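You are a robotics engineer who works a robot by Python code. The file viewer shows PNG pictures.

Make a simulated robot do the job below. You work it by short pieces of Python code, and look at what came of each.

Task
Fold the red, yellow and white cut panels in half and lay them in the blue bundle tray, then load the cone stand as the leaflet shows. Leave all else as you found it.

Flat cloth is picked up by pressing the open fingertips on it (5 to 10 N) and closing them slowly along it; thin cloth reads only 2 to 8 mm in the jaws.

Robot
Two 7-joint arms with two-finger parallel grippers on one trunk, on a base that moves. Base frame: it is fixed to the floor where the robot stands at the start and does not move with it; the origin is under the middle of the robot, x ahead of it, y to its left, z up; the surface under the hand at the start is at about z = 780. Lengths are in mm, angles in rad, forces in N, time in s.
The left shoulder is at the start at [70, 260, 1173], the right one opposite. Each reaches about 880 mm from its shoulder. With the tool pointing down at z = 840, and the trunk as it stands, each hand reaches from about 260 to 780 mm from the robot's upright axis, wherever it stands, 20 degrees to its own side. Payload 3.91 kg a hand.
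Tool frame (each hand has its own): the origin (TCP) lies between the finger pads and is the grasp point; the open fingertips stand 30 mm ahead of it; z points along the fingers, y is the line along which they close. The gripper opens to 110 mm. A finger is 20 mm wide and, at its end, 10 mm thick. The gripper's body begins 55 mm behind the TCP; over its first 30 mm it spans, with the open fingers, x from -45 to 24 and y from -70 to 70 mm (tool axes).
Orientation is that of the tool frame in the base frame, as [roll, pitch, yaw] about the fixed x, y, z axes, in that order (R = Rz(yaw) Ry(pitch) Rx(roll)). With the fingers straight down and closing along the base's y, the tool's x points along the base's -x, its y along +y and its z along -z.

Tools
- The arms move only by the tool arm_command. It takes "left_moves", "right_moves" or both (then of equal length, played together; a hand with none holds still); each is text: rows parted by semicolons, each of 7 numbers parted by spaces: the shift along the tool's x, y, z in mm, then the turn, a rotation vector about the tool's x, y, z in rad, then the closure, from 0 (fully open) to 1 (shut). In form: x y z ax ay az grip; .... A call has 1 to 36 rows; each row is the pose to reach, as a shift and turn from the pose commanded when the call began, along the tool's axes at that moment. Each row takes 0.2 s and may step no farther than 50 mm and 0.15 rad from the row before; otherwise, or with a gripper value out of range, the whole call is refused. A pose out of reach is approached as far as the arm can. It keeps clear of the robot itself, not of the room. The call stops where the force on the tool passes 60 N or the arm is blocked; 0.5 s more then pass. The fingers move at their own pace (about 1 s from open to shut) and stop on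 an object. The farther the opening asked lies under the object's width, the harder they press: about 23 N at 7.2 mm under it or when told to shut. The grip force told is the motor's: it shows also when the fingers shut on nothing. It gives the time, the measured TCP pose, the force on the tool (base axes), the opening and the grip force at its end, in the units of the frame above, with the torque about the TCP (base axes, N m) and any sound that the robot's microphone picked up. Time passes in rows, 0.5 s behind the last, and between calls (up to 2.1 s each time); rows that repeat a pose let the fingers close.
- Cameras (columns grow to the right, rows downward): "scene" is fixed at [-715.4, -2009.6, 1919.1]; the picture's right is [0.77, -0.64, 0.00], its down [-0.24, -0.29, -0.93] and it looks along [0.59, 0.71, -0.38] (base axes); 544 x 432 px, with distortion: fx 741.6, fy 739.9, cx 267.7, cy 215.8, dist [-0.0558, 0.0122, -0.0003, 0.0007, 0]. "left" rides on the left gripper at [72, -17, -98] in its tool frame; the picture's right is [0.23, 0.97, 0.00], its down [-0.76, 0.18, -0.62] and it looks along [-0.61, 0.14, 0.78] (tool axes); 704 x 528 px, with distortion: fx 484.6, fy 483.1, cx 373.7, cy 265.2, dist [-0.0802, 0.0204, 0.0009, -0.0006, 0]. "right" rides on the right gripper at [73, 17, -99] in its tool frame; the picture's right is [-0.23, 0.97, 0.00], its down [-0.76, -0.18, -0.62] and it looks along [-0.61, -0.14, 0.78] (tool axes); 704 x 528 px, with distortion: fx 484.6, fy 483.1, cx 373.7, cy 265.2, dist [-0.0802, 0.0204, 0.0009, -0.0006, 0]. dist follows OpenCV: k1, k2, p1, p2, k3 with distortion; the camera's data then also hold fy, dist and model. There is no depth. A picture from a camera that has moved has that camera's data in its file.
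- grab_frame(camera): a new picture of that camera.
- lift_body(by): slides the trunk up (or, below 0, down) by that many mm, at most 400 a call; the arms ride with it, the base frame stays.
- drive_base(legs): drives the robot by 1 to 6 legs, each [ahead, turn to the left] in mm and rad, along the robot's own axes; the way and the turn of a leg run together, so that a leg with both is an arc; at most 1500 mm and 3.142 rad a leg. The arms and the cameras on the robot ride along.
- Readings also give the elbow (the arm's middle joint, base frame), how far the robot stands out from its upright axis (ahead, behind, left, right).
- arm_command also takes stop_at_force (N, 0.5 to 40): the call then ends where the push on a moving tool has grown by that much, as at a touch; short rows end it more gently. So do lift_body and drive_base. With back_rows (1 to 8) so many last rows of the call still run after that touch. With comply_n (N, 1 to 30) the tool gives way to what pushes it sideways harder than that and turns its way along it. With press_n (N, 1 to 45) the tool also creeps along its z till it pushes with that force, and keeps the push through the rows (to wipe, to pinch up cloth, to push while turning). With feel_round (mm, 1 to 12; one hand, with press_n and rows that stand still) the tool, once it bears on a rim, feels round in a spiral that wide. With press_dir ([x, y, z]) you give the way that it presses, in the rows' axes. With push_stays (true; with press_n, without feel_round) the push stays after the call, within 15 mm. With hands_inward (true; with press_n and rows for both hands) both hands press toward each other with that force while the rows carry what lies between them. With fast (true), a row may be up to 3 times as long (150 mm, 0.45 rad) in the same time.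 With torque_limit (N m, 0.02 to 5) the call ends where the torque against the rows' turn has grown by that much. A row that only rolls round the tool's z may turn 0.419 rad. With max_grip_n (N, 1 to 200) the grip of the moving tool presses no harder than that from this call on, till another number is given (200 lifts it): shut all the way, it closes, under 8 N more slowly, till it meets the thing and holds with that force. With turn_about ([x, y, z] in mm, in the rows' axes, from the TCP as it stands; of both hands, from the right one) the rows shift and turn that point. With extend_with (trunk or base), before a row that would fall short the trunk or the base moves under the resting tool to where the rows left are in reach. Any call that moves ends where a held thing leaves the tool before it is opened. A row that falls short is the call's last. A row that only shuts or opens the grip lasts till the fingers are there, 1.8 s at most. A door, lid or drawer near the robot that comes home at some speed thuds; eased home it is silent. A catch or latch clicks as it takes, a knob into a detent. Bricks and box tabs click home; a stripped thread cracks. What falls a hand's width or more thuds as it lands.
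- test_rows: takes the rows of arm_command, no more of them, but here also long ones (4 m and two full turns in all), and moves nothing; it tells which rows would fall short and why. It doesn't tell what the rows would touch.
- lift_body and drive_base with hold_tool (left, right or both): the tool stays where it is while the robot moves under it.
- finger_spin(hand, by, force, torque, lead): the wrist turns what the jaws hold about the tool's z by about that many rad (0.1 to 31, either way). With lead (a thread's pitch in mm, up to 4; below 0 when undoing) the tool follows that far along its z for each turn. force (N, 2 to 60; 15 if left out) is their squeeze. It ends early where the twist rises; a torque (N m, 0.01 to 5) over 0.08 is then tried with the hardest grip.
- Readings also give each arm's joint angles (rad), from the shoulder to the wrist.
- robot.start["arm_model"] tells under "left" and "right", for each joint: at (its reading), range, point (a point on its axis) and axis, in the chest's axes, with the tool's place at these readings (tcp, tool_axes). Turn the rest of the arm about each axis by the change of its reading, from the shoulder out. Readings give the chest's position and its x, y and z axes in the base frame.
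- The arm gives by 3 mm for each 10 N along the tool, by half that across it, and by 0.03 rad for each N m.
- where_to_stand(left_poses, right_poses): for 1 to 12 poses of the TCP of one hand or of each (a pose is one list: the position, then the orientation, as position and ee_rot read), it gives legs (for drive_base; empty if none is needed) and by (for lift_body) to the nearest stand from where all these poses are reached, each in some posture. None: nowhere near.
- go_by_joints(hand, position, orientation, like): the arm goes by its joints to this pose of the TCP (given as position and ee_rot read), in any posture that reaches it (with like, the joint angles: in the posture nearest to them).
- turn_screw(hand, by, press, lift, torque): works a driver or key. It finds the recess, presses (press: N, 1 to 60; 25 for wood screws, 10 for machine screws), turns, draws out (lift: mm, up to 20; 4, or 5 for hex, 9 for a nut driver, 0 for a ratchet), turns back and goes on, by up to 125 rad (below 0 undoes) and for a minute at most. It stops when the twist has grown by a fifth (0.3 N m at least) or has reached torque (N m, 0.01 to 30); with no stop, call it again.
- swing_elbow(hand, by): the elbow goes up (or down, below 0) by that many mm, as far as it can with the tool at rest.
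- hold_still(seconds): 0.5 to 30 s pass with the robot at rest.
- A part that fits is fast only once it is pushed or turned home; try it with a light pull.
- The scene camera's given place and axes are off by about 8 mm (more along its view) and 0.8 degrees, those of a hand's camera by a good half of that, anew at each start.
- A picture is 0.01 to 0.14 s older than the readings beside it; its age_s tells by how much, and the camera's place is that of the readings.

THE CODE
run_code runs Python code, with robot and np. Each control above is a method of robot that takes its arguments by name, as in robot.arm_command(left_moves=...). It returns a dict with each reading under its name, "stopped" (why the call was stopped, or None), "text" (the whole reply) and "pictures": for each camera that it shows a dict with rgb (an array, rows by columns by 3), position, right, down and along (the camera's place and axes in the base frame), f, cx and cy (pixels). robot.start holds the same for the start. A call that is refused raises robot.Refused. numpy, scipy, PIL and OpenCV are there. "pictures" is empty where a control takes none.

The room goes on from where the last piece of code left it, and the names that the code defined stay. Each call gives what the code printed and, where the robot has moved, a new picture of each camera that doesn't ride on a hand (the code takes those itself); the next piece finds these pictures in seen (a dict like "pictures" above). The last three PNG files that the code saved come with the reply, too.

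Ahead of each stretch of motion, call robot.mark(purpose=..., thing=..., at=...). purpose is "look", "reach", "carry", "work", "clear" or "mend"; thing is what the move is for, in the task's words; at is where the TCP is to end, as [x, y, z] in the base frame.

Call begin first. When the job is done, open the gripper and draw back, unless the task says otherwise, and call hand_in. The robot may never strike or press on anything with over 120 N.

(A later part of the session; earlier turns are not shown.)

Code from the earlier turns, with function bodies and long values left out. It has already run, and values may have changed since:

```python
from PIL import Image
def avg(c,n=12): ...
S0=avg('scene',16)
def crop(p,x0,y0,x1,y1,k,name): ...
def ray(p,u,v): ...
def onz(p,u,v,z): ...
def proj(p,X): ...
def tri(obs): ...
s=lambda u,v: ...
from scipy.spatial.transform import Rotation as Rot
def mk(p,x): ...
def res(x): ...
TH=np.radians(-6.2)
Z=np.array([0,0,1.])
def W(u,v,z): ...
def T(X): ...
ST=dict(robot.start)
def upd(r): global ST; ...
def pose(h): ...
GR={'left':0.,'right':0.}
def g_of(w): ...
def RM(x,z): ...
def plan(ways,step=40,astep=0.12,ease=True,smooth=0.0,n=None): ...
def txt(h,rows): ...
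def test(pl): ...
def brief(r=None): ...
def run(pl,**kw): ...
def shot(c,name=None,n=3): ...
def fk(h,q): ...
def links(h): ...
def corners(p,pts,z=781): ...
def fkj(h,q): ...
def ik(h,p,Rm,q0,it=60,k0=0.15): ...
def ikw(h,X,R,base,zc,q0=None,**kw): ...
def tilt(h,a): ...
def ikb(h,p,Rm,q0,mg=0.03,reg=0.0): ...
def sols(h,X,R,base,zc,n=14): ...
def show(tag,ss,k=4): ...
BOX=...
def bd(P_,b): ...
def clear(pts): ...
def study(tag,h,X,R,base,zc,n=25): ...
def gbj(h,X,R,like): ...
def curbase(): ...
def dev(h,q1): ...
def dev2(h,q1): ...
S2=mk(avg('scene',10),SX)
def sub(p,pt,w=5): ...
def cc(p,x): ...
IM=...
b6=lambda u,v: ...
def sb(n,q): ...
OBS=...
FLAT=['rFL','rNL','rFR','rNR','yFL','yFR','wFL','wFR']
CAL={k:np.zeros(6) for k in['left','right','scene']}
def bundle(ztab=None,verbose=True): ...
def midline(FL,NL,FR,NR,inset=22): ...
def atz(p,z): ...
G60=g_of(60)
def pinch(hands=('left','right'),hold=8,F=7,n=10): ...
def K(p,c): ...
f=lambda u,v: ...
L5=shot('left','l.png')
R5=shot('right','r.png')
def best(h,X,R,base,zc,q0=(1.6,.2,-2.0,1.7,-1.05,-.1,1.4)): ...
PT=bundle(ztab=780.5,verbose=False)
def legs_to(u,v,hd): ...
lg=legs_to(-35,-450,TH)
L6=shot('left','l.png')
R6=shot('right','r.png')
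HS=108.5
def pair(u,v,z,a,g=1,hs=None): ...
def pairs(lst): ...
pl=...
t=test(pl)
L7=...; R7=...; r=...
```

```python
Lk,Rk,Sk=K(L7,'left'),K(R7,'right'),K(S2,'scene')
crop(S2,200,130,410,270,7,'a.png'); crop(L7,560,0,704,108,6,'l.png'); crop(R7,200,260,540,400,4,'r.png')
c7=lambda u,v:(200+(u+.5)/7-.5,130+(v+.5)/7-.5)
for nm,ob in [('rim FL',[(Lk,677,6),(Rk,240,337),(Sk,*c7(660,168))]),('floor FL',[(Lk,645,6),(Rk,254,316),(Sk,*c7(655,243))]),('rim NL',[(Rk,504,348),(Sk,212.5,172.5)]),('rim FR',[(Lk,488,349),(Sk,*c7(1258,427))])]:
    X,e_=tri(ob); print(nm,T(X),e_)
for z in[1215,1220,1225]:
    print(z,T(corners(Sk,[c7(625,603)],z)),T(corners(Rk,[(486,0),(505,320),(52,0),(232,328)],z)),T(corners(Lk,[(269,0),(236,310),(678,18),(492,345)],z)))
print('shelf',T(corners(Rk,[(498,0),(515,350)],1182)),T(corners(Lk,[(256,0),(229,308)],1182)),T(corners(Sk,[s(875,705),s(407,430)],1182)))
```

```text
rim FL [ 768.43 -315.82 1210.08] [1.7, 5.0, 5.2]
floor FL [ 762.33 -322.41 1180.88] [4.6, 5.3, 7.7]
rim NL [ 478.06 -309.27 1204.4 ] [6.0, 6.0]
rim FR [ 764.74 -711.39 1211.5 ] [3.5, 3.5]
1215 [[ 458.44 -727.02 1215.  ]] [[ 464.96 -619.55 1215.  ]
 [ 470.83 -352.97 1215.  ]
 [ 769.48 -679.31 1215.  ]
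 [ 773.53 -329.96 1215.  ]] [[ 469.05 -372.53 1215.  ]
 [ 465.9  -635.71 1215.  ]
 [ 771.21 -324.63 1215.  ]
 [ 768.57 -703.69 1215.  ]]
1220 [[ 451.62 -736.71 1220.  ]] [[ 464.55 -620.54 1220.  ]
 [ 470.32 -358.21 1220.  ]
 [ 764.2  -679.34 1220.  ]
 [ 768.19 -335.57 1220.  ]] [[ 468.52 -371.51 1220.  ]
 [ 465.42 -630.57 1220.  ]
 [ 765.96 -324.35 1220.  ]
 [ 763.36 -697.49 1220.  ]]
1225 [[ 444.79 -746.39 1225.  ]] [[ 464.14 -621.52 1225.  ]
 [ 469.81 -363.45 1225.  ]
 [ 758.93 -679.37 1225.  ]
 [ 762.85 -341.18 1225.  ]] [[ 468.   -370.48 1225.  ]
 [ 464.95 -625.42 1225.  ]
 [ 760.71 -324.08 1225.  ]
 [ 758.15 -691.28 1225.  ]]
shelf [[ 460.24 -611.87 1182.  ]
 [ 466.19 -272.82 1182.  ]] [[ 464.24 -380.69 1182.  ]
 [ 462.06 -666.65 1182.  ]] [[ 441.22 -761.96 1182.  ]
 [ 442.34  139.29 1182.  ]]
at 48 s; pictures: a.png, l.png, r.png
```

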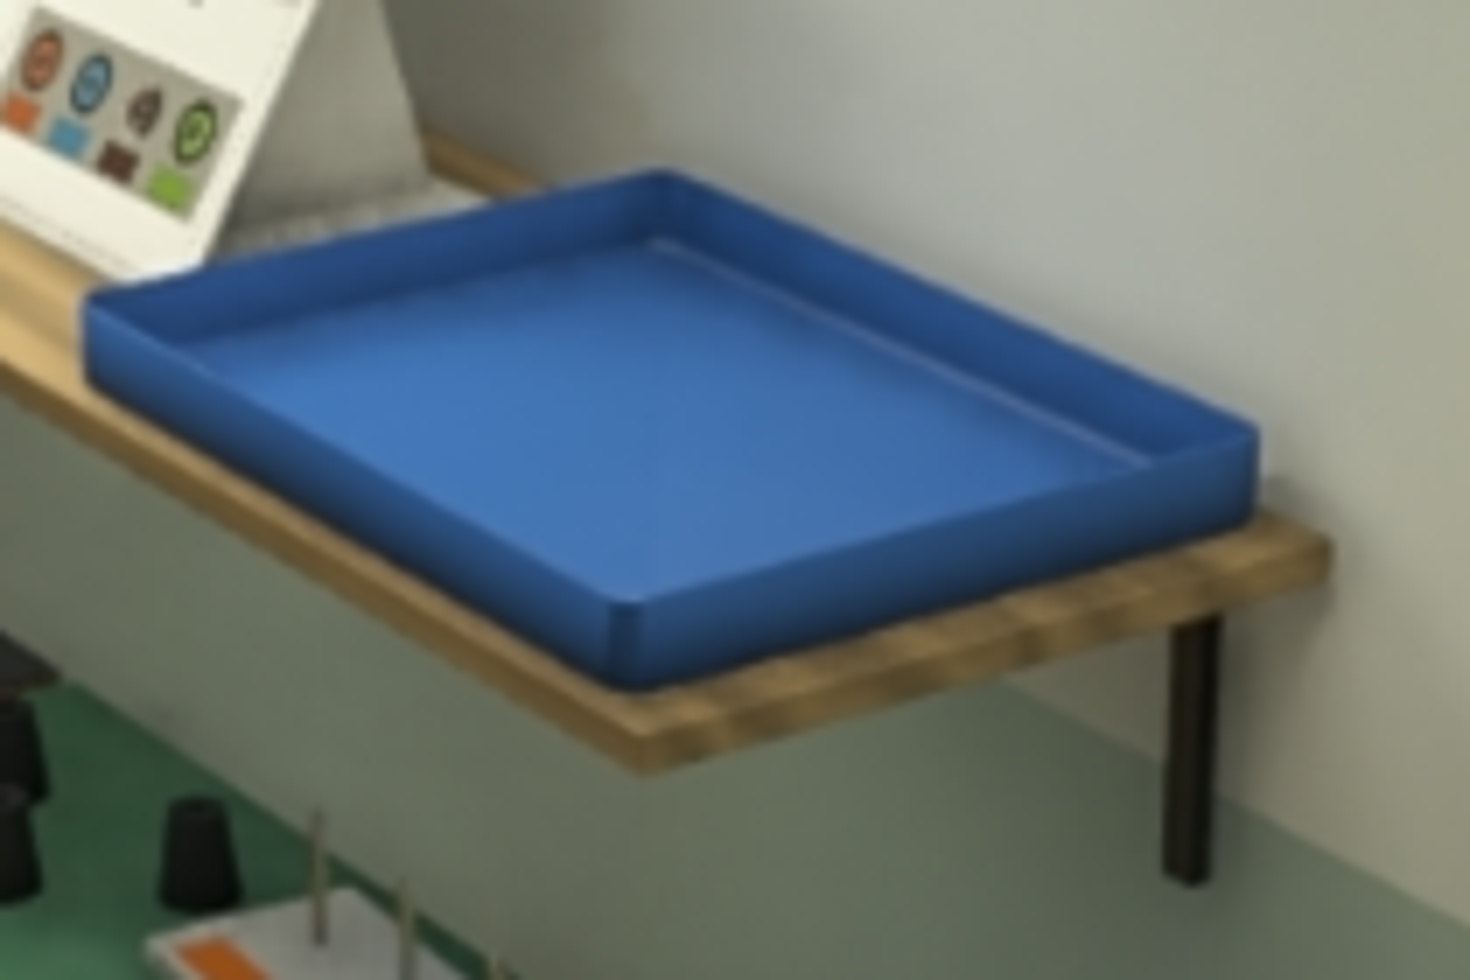

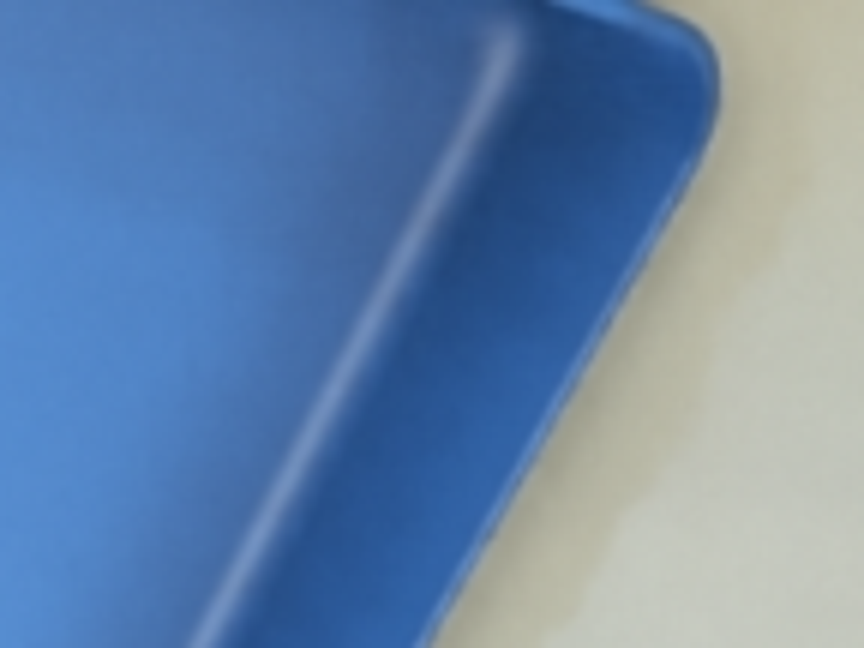

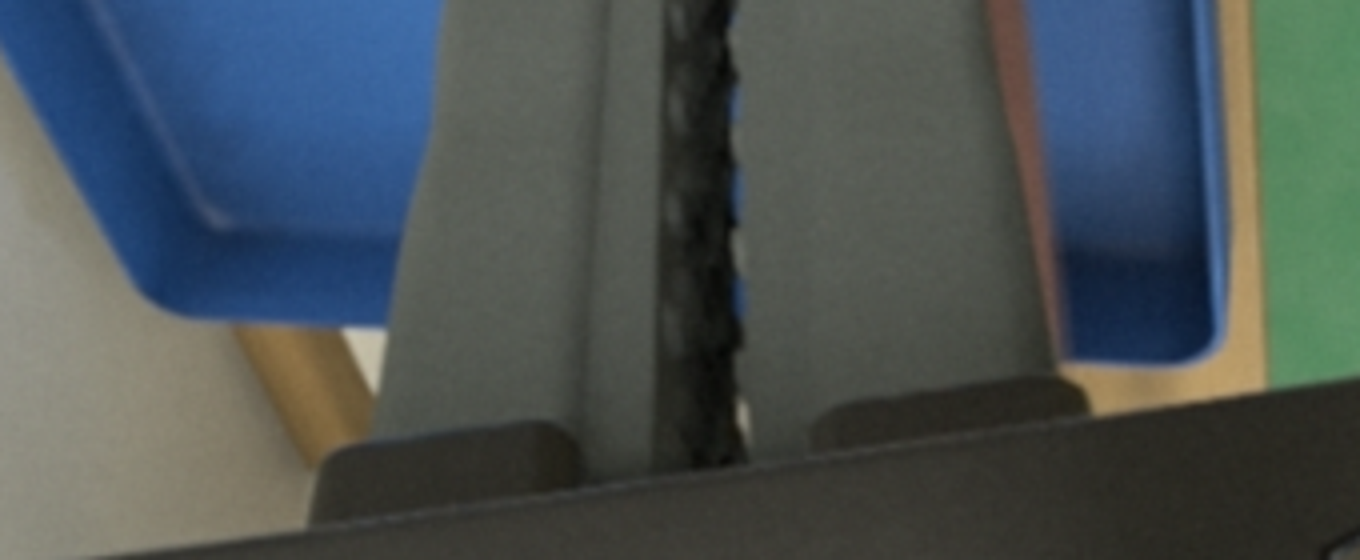

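```python
BOX['shelf']=((462,-735,1144),(800,1400,1168)); BOX['tray']=((466,-714,1166),(775,-308,1210))
def tipp(u,v,z,a,g=1): return pair(u-30*np.sin(a),v,z+30*np.cos(a),a,g)
def cat(*pls): return {h:sum([p[h] for p in pls],[]) for h in pls[0]}
def planfrom(start,ways,**kw):
    global ST
    sv=dict(ST);sg=dict(GR)
    for h in start: ST[h+'_position']=list(start[h][0]); ST[h+'_ee_rot']=list(start[h][1].as_euler('xyz')); GR[h]=start[h][2]
    try: return plan(ways,**kw)
    finally: ST.update(sv);GR.update(sg)
def last(pl): return {h:pl[h][-1] for h in pl}
TV=-500
p1=plan(pairs([tipp(600,TV,1385,0.45),tipp(700,TV,1355,0.6),tipp(718,TV,1332,0.6)]),step=28,smooth=1.2)
p2=planfrom(last(p1),pairs([tipp(706,TV,1308,0.6),tipp(625,TV,1243,0.58),tipp(560,TV,1190,0.55)]),step=16,smooth=1)
pl=cat(p1,p2); print(len(pl['left'])); t=test(pl)
```

```text
26
every row is in reach
at 49 s; pictures: scene
```

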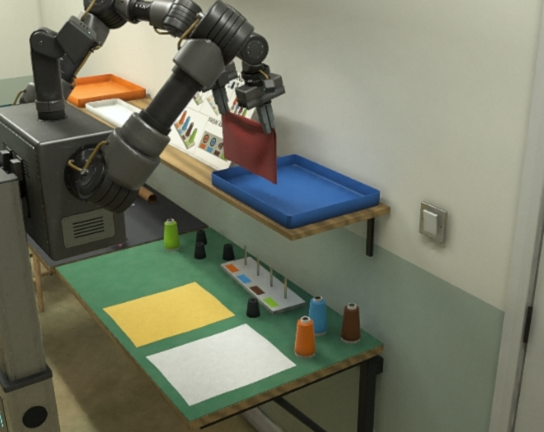

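```python
robot.mark(purpose='carry',thing='red cut panel',at=last(p2)['left'][0].tolist())
r=run(p1); brief(r)
S8=avg('scene',2); crop(S8,190,60,410,260,5,'a.png')
r=run(p2); brief(r)
L8=shot('left','l.png');R8=shot('right','r.png'); S9=avg('scene',4)
im=Image.new('RGB',(1760,800))
for i,p in enumerate([S8,S9]): im.paste(Image.fromarray(p['rgb']).crop((190,60,410,260)).resize((880,800),Image.BICUBIC),(880*i,0))
im.save('b.png')
```

```text
left uvz [ 700.53 -391.03 1356.7 ] F [-0.3, 0.2, 0.1] w 2.2 gf 23.0 elb [ 349.88 -257.72 1569.  ] q [2.09, -0.12, -2.22, 0.88, -1.0, 0.32, 1.12]
right uvz [ 700.7  -608.38 1357.3 ] F [1.1, -0.5, 0.6] w 2.9 gf 8.0 elb [ 352.01 -740.31 1583.  ] q [2.12, 0.16, -2.17, 1.12, -0.99, 0.2, 1.04]
t 52.2 base [-99.5, -439.6, -0.1] chest [-100.1, -441.6, 1400.1]
  > left joints allow a turn about the tool's z of: [4.363, -2.443]
  > right joints allow a turn about the tool's z of: [2.269, -4.189]
left uvz [ 544.55 -392.28 1215.4 ] F [-0.2, -0.3, 0.7] w 2.2 gf 23.3 elb [ 364.52 -188.74 1552.  ] q [2.02, 0.07, -2.08, 1.75, -1.08, -0.18, 1.66]
right uvz [ 545.34 -608.76 1215.9 ] F [2.4, -0.9, 2.8] w 2.9 gf 8.1 elb [ 354.39 -808.46 1551.  ] q [2.04, 0.34, -2.12, 1.92, -1.05, -0.26, 1.54]
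t 55.9 base [-99.5, -439.6, -0.1] chest [-99.0, -442.2, 1400.1]
  > left joints allow a turn about the tool's z of: [4.887, -1.396]
  > right joints allow a turn about the tool's z of: [1.571, -4.538]
at 56 s; pictures: scene, l.png, r.png, b.png
```

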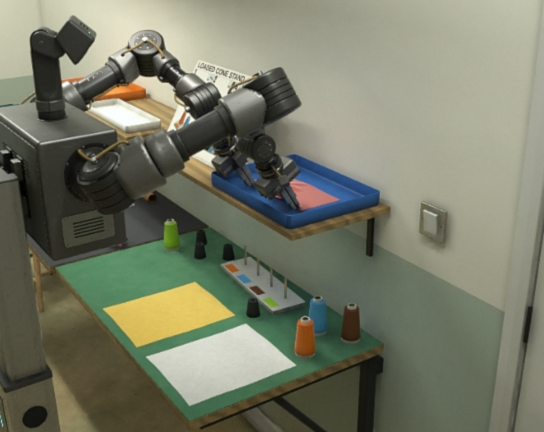

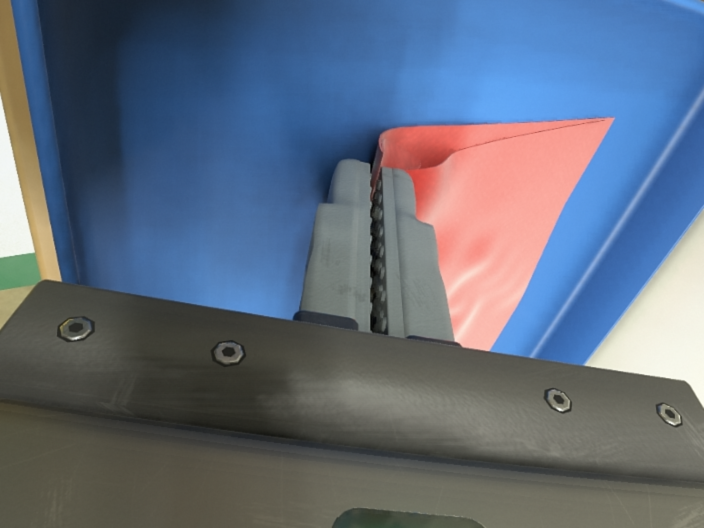

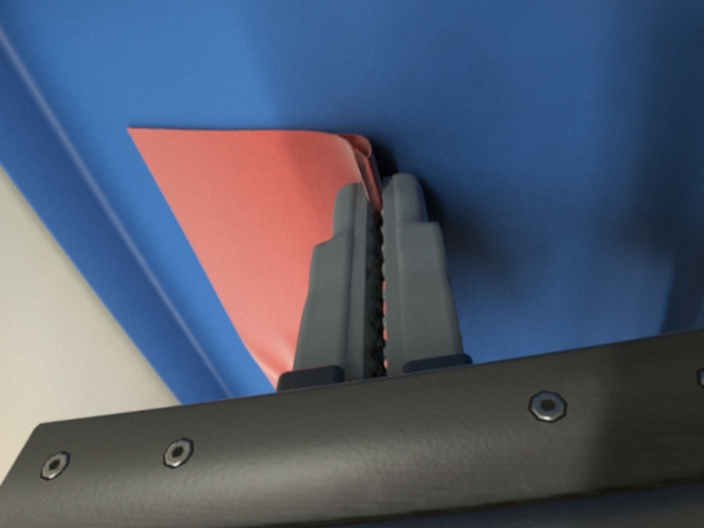

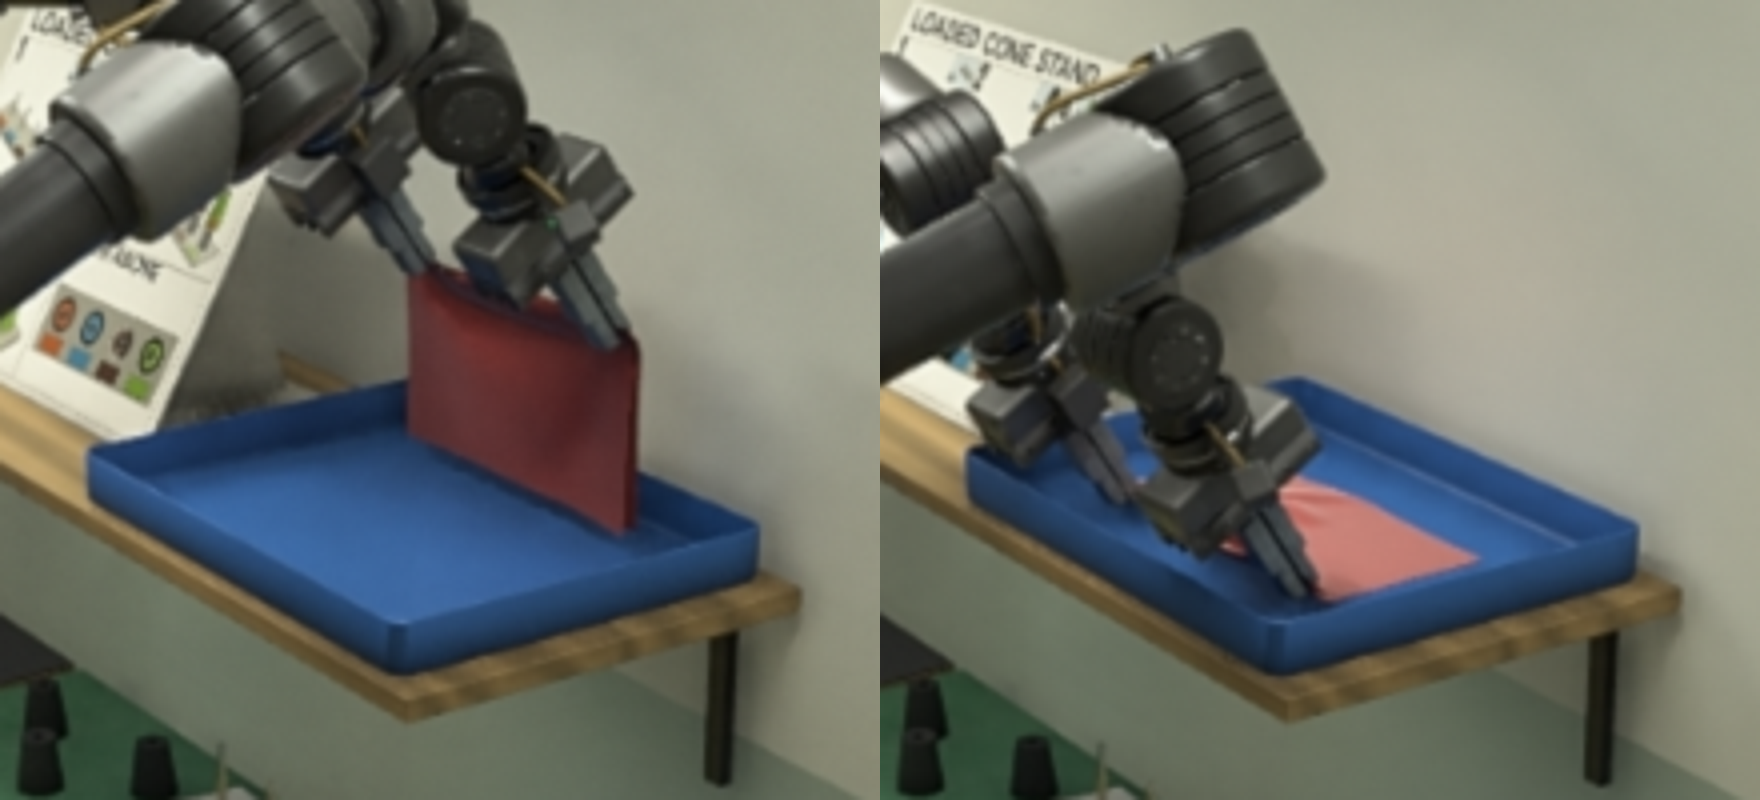

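```python
robot.mark(purpose='clear',thing='red cut panel',at=W(480,TV+HS,1330).tolist())
g22=g_of(24)
def hold(n,w): return {h:[w[h]]*n for h in w}
p0=hold(3,tipp(560,TV,1190,0.55,g22))
p1=planfrom(last(p0),pairs([tipp(538,TV,1215,0.55,g22),tipp(505,TV,1270,0.45,g_of(40)),tipp(480,TV,1320,0.3,G60)]),step=22,smooth=1)
pl=cat(p0,p1); t=test(pl)
r=run(pl); brief(r)
L9=shot('left','l.png');R9=shot('right','r.png'); S9=avg('scene',4); crop(S9,200,130,410,270,7,'b.png')
```

```text
every row is in reach
left uvz [ 470.47 -390.88 1348.9 ] F [-0.2, 0.2, -0.1] w 60.2 gf 0.0 elb [ 307.93 -167.83 1643.  ] q [2.29, 0.13, -1.9, 1.78, -1.21, 0.35, 1.64]
right uvz [ 470.28 -608.57 1348.6 ] F [0.3, -0.1, 0.4] w 60.0 gf 0.1 elb [ 288.64 -823.64 1643.  ] q [2.34, 0.39, -1.99, 1.95, -1.19, 0.32, 1.54]
t 58.7 base [-99.5, -439.6, -0.1] chest [-99.7, -441.8, 1399.3]
  > left joints allow a turn about the tool's z of: [4.887, -1.396]
  > right joints allow a turn about the tool's z of: [1.396, -4.538]
at 59 s; pictures: scene, l.png, r.png, b.png
```

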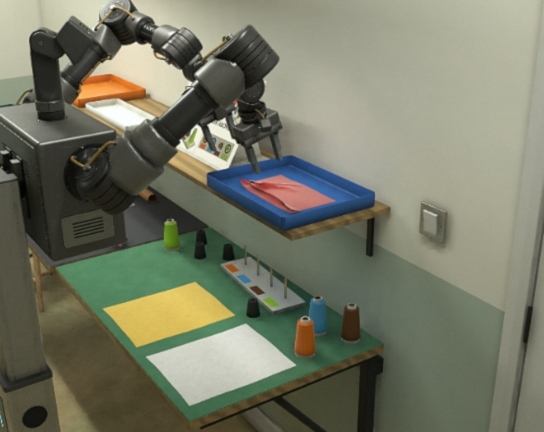

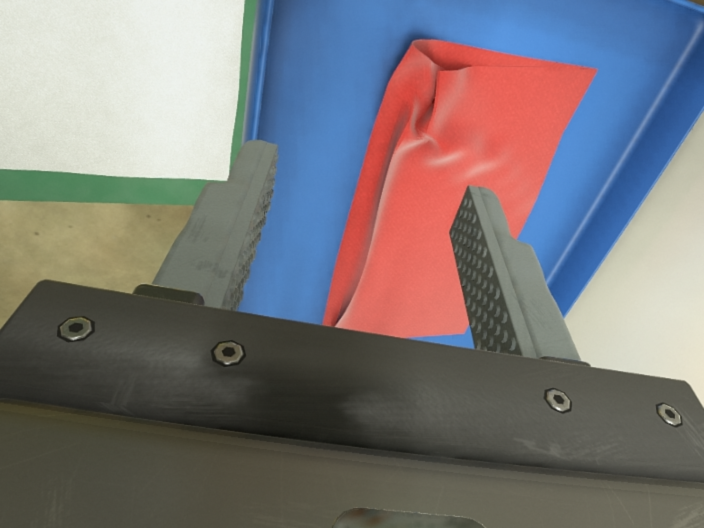

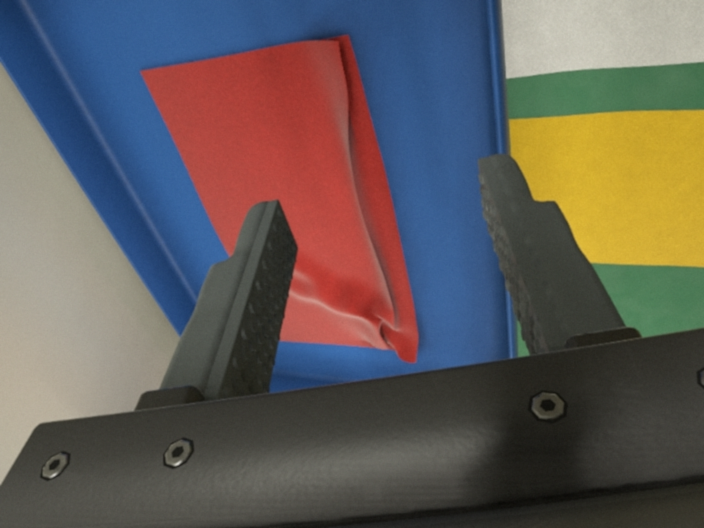

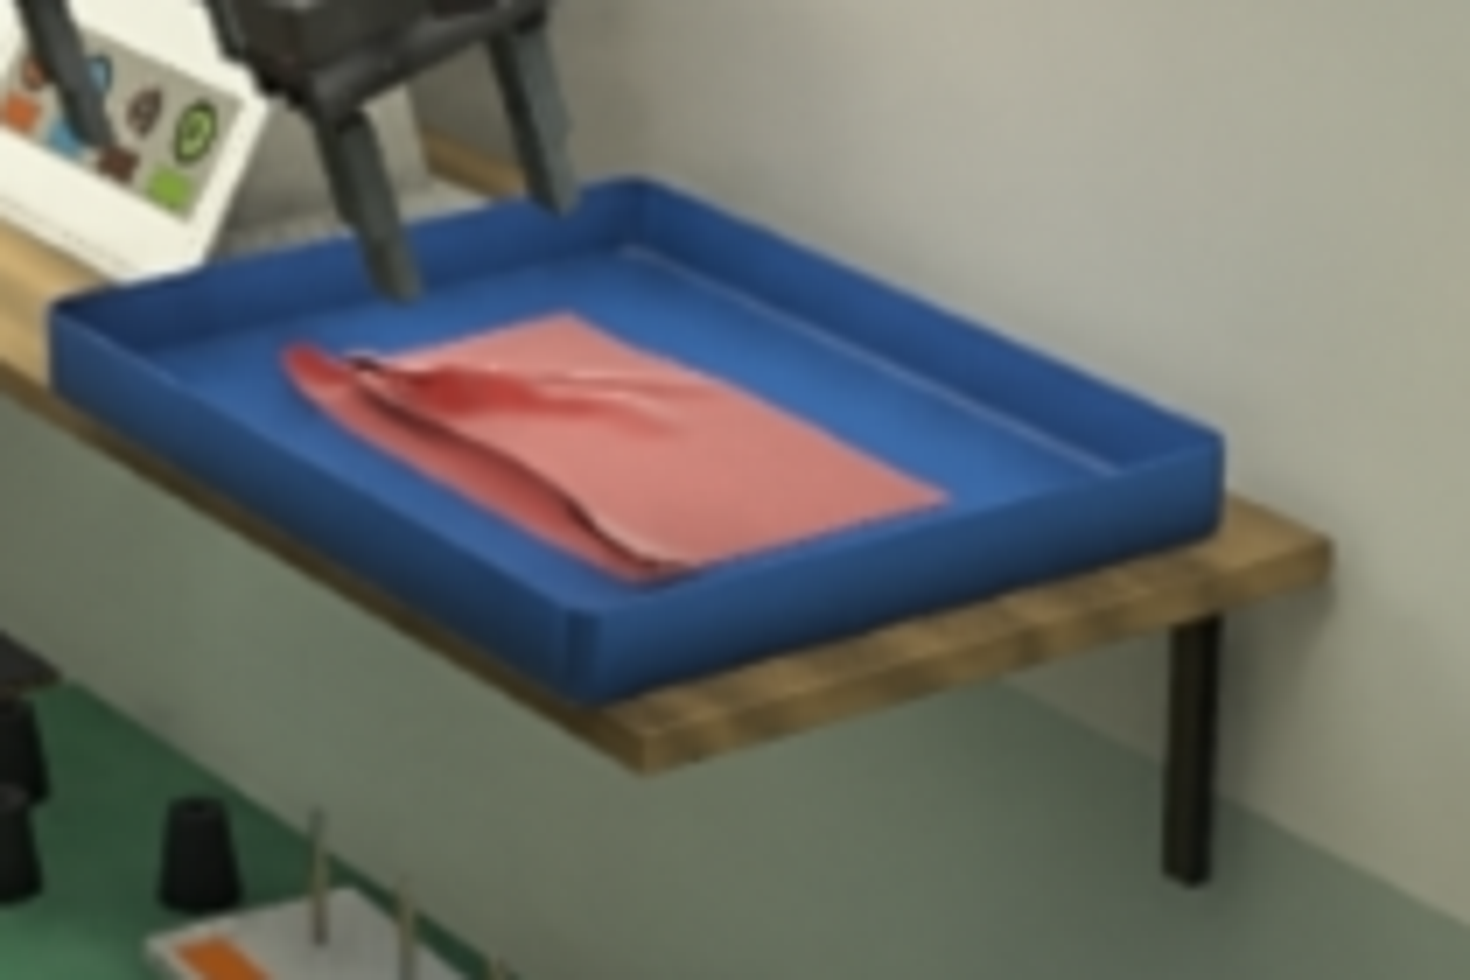

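```python
Lk,Rk,Sk=K(L9,'left'),K(R9,'right'),K(S9,'scene')
for nm,ob in [('free L',[(Lk,*sub(L9,(598,70))),(Sk,*c7(570,312)),(K(L8,'left'),*sub(L8,(613,118)))]),('free R',[(Rk,*sub(R9,(141,71))),(Sk,*c7(952,498)),(Lk,466,335),(K(R8,'right'),*sub(R8,(128,128)))])]:
    X,e_=tri(ob); print(nm,T(X),e_); X,e_=tri(ob[:-1]); print(nm,T(X),e_)
    for z in[1172,1178]: print('  ',z,[T(onz(p,u,v,z)) for p,u,v in ob])
X,e_=tri([(Lk,415,41),(Rk,416,362),(Sk,*c7(288,348))]); print('fold L',T(X),e_)
X,e_=tri([(Rk,348,35),(Sk,*c7(635,582))]); print('fold R',T(X),e_)
print('rim',T(corners(Rk,[(499,0),(516,340)],1209)),T(corners(Lk,[(259,0),(246,140)],1209)))
print('rim before release',T(corners(K(L8,'left'),[(15,0),(60,275)],1209)))
crop(L9,300,10,620,350,3,'l.png'); crop(R9,120,10,440,380,3,'r.png')
```

```text
free L [ 681.09 -368.31 1186.13] [3.1, 0.8, 3.4]
free L [ 679.74 -370.   1185.37] [1.2, 1.2]
   1172 [array([ 691.2 , -372.53, 1172.  ]), array([ 703.42, -337.  , 1172.  ]), array([ 714.12, -374.11, 1172.  ])]
   1178 [array([ 685.28, -371.22, 1178.  ]), array([ 693.81, -350.98, 1178.  ]), array([ 702.6 , -371.25, 1178.  ])]
free R [ 678.71 -632.39 1188.18] [2.4, 1.5, 1.4, 4.5]
free R [ 678.43 -631.48 1186.64] [1.0, 0.1, 1.0]
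   1172 [array([ 691.62, -628.61, 1172.  ]), array([ 701.85, -602.45, 1172.  ]), array([ 694.47, -650.29, 1172.  ]), array([ 720.29, -624.26, 1172.  ])]
   1178 [array([ 685.63, -629.9 , 1178.  ]), array([ 692.26, -614.29, 1178.  ]), array([ 688.48, -642.9 , 1178.  ]), array([ 708.27, -627.3 , 1178.  ])]
fold L [ 538.11 -371.77 1198.25] [1.1, 1.9, 2.5]
fold R [ 530.86 -629.65 1186.04] [0.1, 0.1]
rim [[ 449.57 -639.04 1209.  ]
 [ 452.99 -421.94 1209.  ]] [[ 453.52 -361.82 1209.  ]
 [ 453.37 -430.57 1209.  ]]
rim before release [[ 471.61 -336.63 1209.  ]
 [ 470.29 -389.28 1209.  ]]
at 59 s; pictures: l.png, r.png
```

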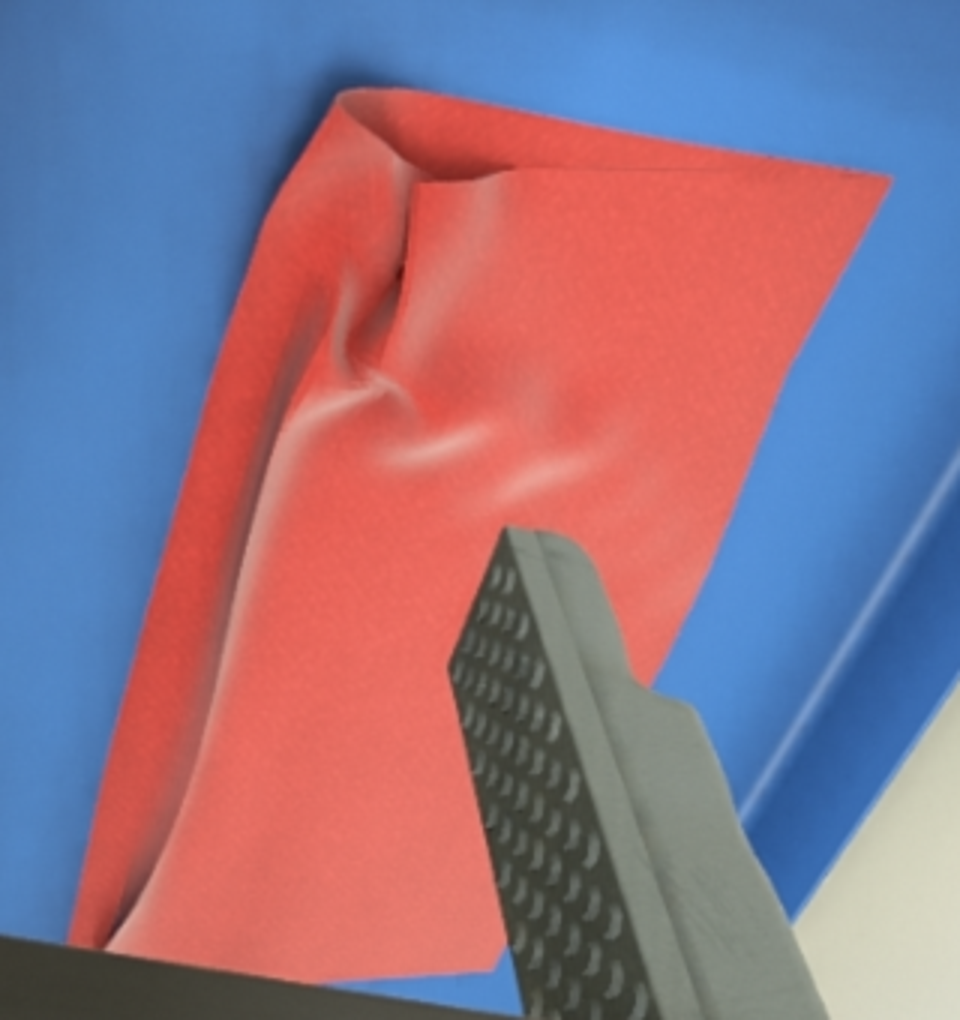

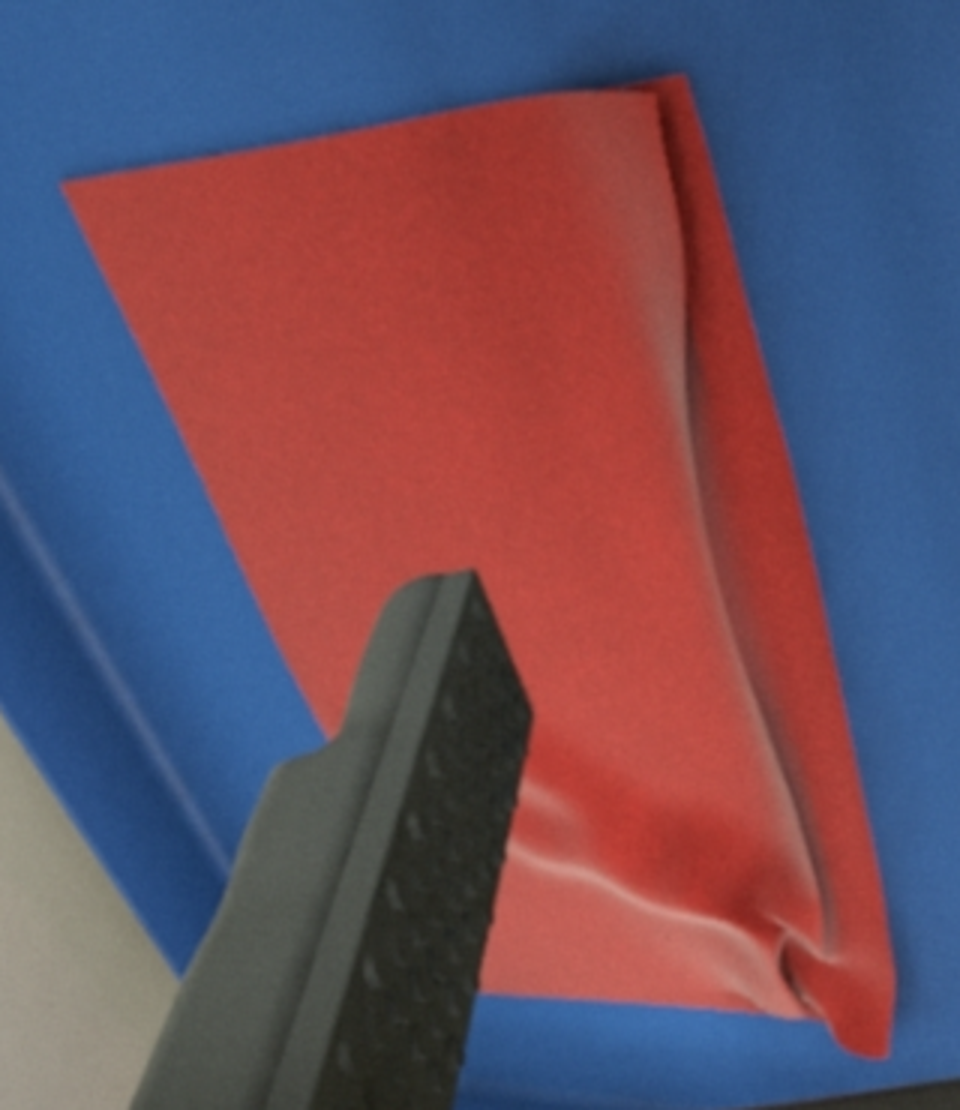

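```python
IM['L9']=('left',L9);IM['R9']=('right',R9);IM['S9']=('scene',S9)
OBS['yFR']+=[sb('L6',(479,221)),sb('R6',(260,211))]
OBS['yNR']=[sb('L6',(74,141)),sb('R6',(680,132)),('S',*s(411,1041))]
OBS['wNL']=[sb('L6',(86,206)),sb('R6',(691,50)),('S',*s(438,1072))]
OBS['wFL']+=[sb('R6',(228,144))]
OBS['h4']+=[('L6',532.5,291),('R6',170.5,232)]
IM['L7']=('left',L7)
OBS['wNR']=[sb('L7',(22,137)),('S',*s(569,1217))]
OBS['freeL']=[sb('L9',(598,70)),('S9',*c7(570,312))]
OBS['freeR']=[sb('R9',(141,71)),('S9',*c7(952,498)),('L9',464.5,333.5)]
FLAT+=['yNR','wNL','wNR']
PT=bundle(ztab=780.5)
yNL=PT['yFL']+PT['yNR']-PT['yFR']; print(T(yNL),T(onz(K(S0,'scene'),*s(309,928),780.5)))
pa,pb,e=midline(PT['yFL'],yNL,PT['yFR'],PT['yNR']); print(T(pa),T(pb),T(e))
BOX['shelf']=((462,-735,1150),(800,1400,1180)); BOX['tray']=((448,-714,1180),(760,-308,1220))
G38=g_of(38); Ra,Rb_=RM(e,-Z),RM(-e,-Z)
pl=plan(pairs([pair(375,-480,1320,0.1,G38),pair(345,-420,1200,0,G38),pair(338,-300,1050,0,G38),{'left':(atz(pa,990)+10*e,Ra,G38),'right':(atz(pb,990)-10*e,Rb_,G38)}]),step=40,smooth=1.3)
print(len(pl['left'])); t=test(pl)
```

```text
cost 16.53265247389489 152 zt 780.282103543381
left [  1.09   3.47 -12.14] [-0.09  0.43  0.  ] sd [1.18 1.26 0.86]
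right [-2.2  -2.39 -2.71] [ 0.21  0.04 -0.28] sd [1.04 0.93 0.83]
scene [-0.01 -0.78  2.15] [-0.5   0.04  0.68] sd [3.54 3.42 3.24]
rFL [502.15 186.8  780.04] [('L0', [-0.9, -0.4]), ('L1', [0.0, 0.3]), ('L2', [0.5, -0.5]), ('R2', [0.1, 0.2]), ('S', [-0.1, -0.2])]
rNL [181.58 193.09 780.42] [('L2', [0.1, 0.0]), ('R2', [-0.4, -0.1]), ('S', [-0.3, 0.2])]
rFR [497.7  -74.26 780.36] [('R2', [0.6, 0.0]), ('S', [0.5, 0.0])]
rNR [176.98 -67.54 780.16] [('R2', [0.3, -0.0]), ('S', [0.2, -0.2])]
yFL [ 498.78 -132.87  780.31] [('R2', [0.2, -0.0]), ('S', [0.1, -0.0])]
yFR [ 494.99 -394.34  780.33] [('R0', [-0.3, -0.2]), ('R1', [0.1, -0.3]), ('S', [0.3, -0.1]), ('L6', [0.3, -0.1]), ('R6', [0.1, -0.0])]
wFL [ 495.6  -452.93  780.35] [('R0', [-0.2, -0.3]), ('R1', [0.2, -0.2]), ('S', [0.3, 0.1]), ('R6', [-0.0, 0.2])]
wFR [ 491.9  -714.49  780.25] [('R0', [-0.1, -0.1]), ('R1', [0.0, -0.2]), ('S', [0.1, -0.2])]
h4 [ 542.1  -419.99  829.86] [('R0', [-0.3, -0.2]), ('R1', [0.6, 0.1]), ('S', [0.0, 0.1]), ('L6', [-0.2, 0.1]), ('R6', [-0.3, 0.0])]
h1 [606.06  25.88 829.57] [('L1', [0.3, -0.1]), ('R2', [-0.1, 0.3]), ('S', [-0.1, 0.0]), ('L5', [-0.4, -0.0]), ('R5', [-0.4, -0.2])]
green [556.52 147.27 889.89] [('L2', [0.1, 0.1]), ('S', [-0.1, 0.1])]
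orange [ 544.44 -679.41  890.52] [('R1', [0.0, 0.3]), ('S', [-0.1, 0.1])]
blue [ 642.13 -605.91  890.23] [('R1', [0.0, 0.2]), ('S', [-0.1, 0.1])]
brown [ 695.35 -692.63  890.36] [('R1', [-0.0, -0.1]), ('S', [0.0, -0.0])]
h2 [661.41 120.4  831.5 ] [('R5', [-0.1, 0.1]), ('S', [-0.0, 0.1])]
h3 [681.07 -42.07 830.01] [('L5', [-0.1, -0.1]), ('S', [0.1, -0.1])]
yNR [ 173.9  -387.78  780.28] [('L6', [0.1, 0.3]), ('R6', [-0.2, 0.2]), ('S', [-0.2, 0.1])]
wNL [ 174.11 -446.46  780.07] [('L6', [-0.1, 0.2]), ('R6', [-0.2, -0.3]), ('S', [-0.2, -0.6])]
wNR [ 170.4  -707.33  780.3 ] [('L7', [0.1, 0.0]), ('S', [-0.1, 0.0])]
freeL [ 680.53 -370.39 1184.68] [('L9', [0.5, 0.3]), ('S9', [-0.3, 0.3])]
freeR [ 678.89 -631.84 1185.78] [('R9', [-0.0, 0.3]), ('S9', [0.1, 0.0]), ('L9', [-0.2, 0.0])]
[ 177.68 -126.32  780.26] [ 176.56 -133.1   780.5 ]
[ 337.91 -151.59  780.29] [ 334.76 -369.07  780.31] [0.01 1.   0.  ]
15
every row is in reach
at 59 s; pictures: scene
```

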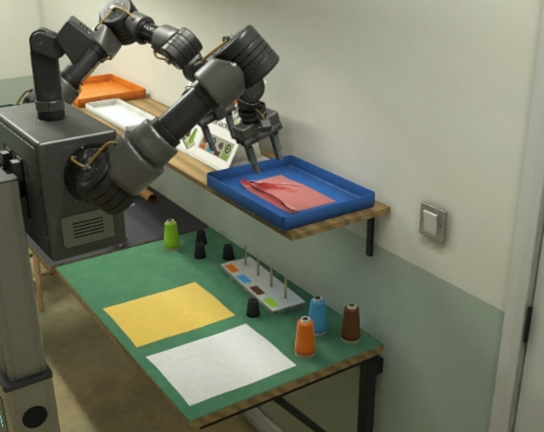

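```python
pa=pa-2*e
pl=plan(pairs([pair(375,-480,1320,0.1,G38),pair(345,-420,1200,0,G38),pair(338,-300,1050,0,G38),{'left':(atz(pa,900),Ra,G38),'right':(atz(pb,900),Rb_,G38)},{'left':(atz(pa,816),Ra,G38),'right':(atz(pb,816),Rb_,G38)}]),step=40,smooth=1.3)
t=test(pl)
if 'fall short' not in t['text']:
    robot.mark(purpose='reach',thing='yellow cut panel',at=atz(pa,811).tolist())
    r=run(pl); brief(r)
    if not r['stopped']:
        robot.mark(purpose='work',thing='yellow cut panel',at=atz(pa,811).tolist())
        r=pinch(hold=6,n=6); brief(r)
    L4=shot('left','l.png');R4=shot('right','r.png'); S4=avg('scene',4); crop(S4,80,240,260,360,6,'b.png')
```

```text
every row is in reach
left uvz [ 339.02 -153.08  815.  ] F [-0.4, 0.2, 0.3] w 37.4 gf 0.0 elb [ 301.51   11.63 1248.  ] q [1.14, 0.62, -2.16, 1.63, -0.73, -0.39, 0.93]
right uvz [ 336.1  -370.67  815.  ] F [0.2, -0.1, 0.0] w 37.9 gf 0.0 elb [ 312.24 -569.61 1201.  ] q [1.01, -0.3, -2.04, 0.97, -1.04, -0.28, 1.35]
t 63.0 base [-99.5, -439.6, -0.1] chest [-99.3, -441.2, 1400.0]
  > left joints allow a turn about the tool's z of: [4.014, -2.269]
  > right joints allow a turn about the tool's z of: [2.269, -1.222]
left uvz [ 338.6  -153.93  811.4 ] F [0.1, 0.7, 6.6] w 2.2 gf 22.4 elb [ 300.73    9.53 1245.  ] q [1.13, 0.61, -2.16, 1.61, -0.73, -0.39, 0.92]
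right uvz [ 335.78 -370.5   811.3 ] F [0.3, 0.7, 7.5] w 2.2 gf 21.5 elb [ 310.35 -569.81 1199.  ] q [1.0, -0.3, -2.04, 0.96, -1.03, -0.28, 1.33]
t 67.8 base [-99.5, -439.6, -0.1] chest [-100.5, -441.7, 1400.0]
  > left_mean force: [-0.57, 0.54, 6.19]
  > right_mean force: [0.06, 0.02, 6.39]
  > left joints allow a turn about the tool's z of: [4.014, -2.443]
  > right joints allow a turn about the tool's z of: [2.443, -1.047]
at 68 s; pictures: scene, l.png, r.png, b.png
```

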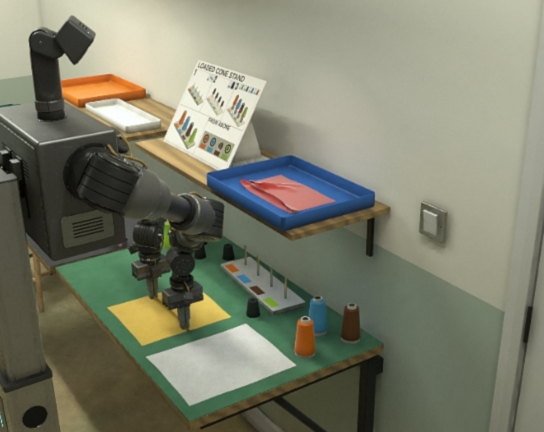

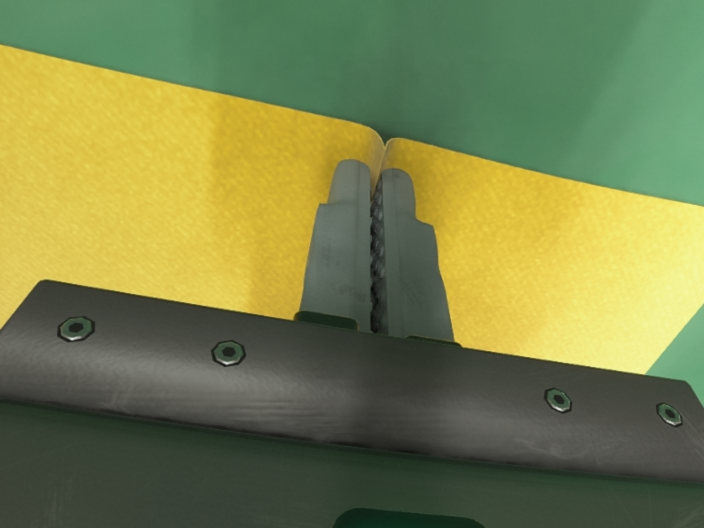

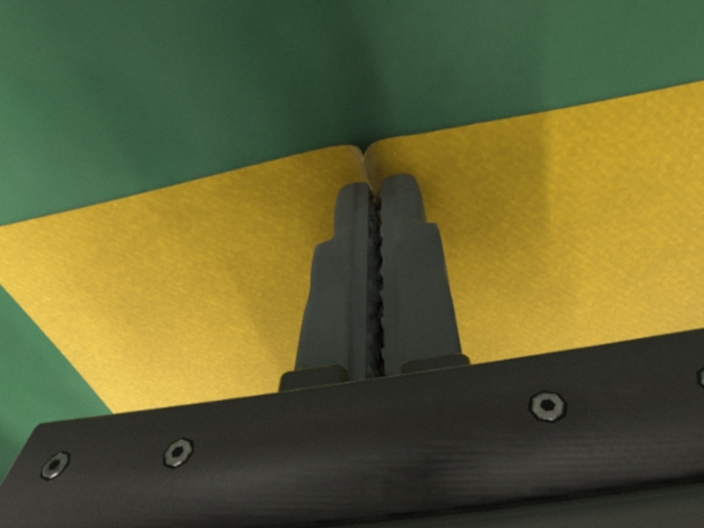

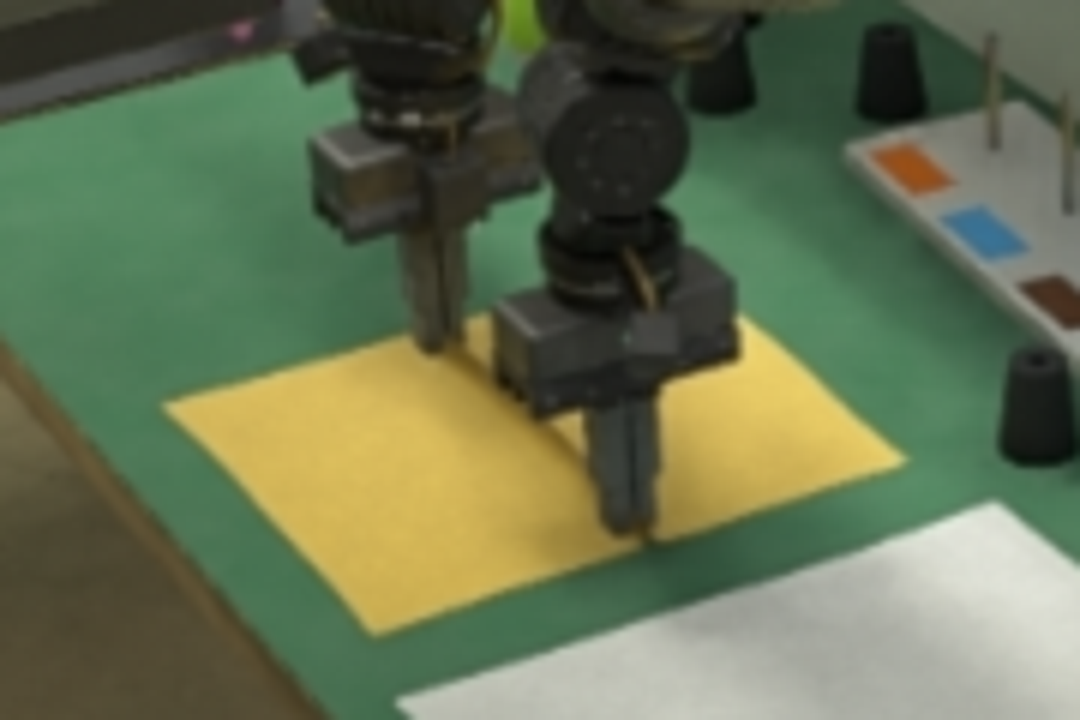

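```python
def carry_rows(uf,ztouch):
    pL,RLc=pose('left');pR,RRc=pose('right'); global HS
    HS=np.linalg.norm(pL-pR)/2; v0=T((pL+pR)/2)[1]
    a=plan({'left':[(atz(pL,985),RLc,1)],'right':[(atz(pR,985),RRc,1)]},step=25,ease=False)
    b=planfrom(last(a),pairs([pair(342,v0*0.7+TV*0.3,1120,0),pair(350,v0*0.15+TV*0.85,1330,0.05),pair(385,TV,1425,0.15),pair(480,TV,1442,0.28),tipp(610,TV,ztouch+66,0.47),tipp(uf-18,TV,ztouch+42,0.6),tipp(uf,TV,ztouch+22,0.6)]),step=38,smooth=1.4)
    return cat(a,b)
pl=carry_rows(728,1331); print(len(pl['left']),HS); t=test(pl)
if 'fall short' not in t['text']:
    robot.mark(purpose='work',thing='yellow cut panel',at=pl['left'][-1][0].tolist())
    r=run(pl); brief(r)
    L8=shot('left','l.png',1);R8=shot('right','r.png',1); S8=avg('scene',2); crop(S8,190,60,410,260,5,'b.png')
```

```text
31 108.29525612878896
every row is in reach
left uvz [ 710.97 -392.71 1375.4 ] F [0.0, 0.1, -0.3] w 2.2 gf 22.4 elb [ 349.62 -273.84 1563.  ] q [2.08, -0.17, -2.23, 0.73, -1.03, 0.4, 1.03]
right uvz [ 711.46 -606.51 1376.1 ] F [0.6, -0.6, 0.6] w 2.2 gf 21.5 elb [ 351.28 -724.3  1587.  ] q [2.13, 0.11, -2.2, 1.01, -1.0, 0.28, 1.0]
t 74.8 base [-99.5, -439.6, -0.1] chest [-99.1, -441.7, 1400.5]
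  > left joints allow a turn about the tool's z of: [4.363, -2.618]
  > right joints allow a turn about the tool's z of: [2.443, -4.189]
at 75 s; pictures: scene, l.png, r.png, b.png
```

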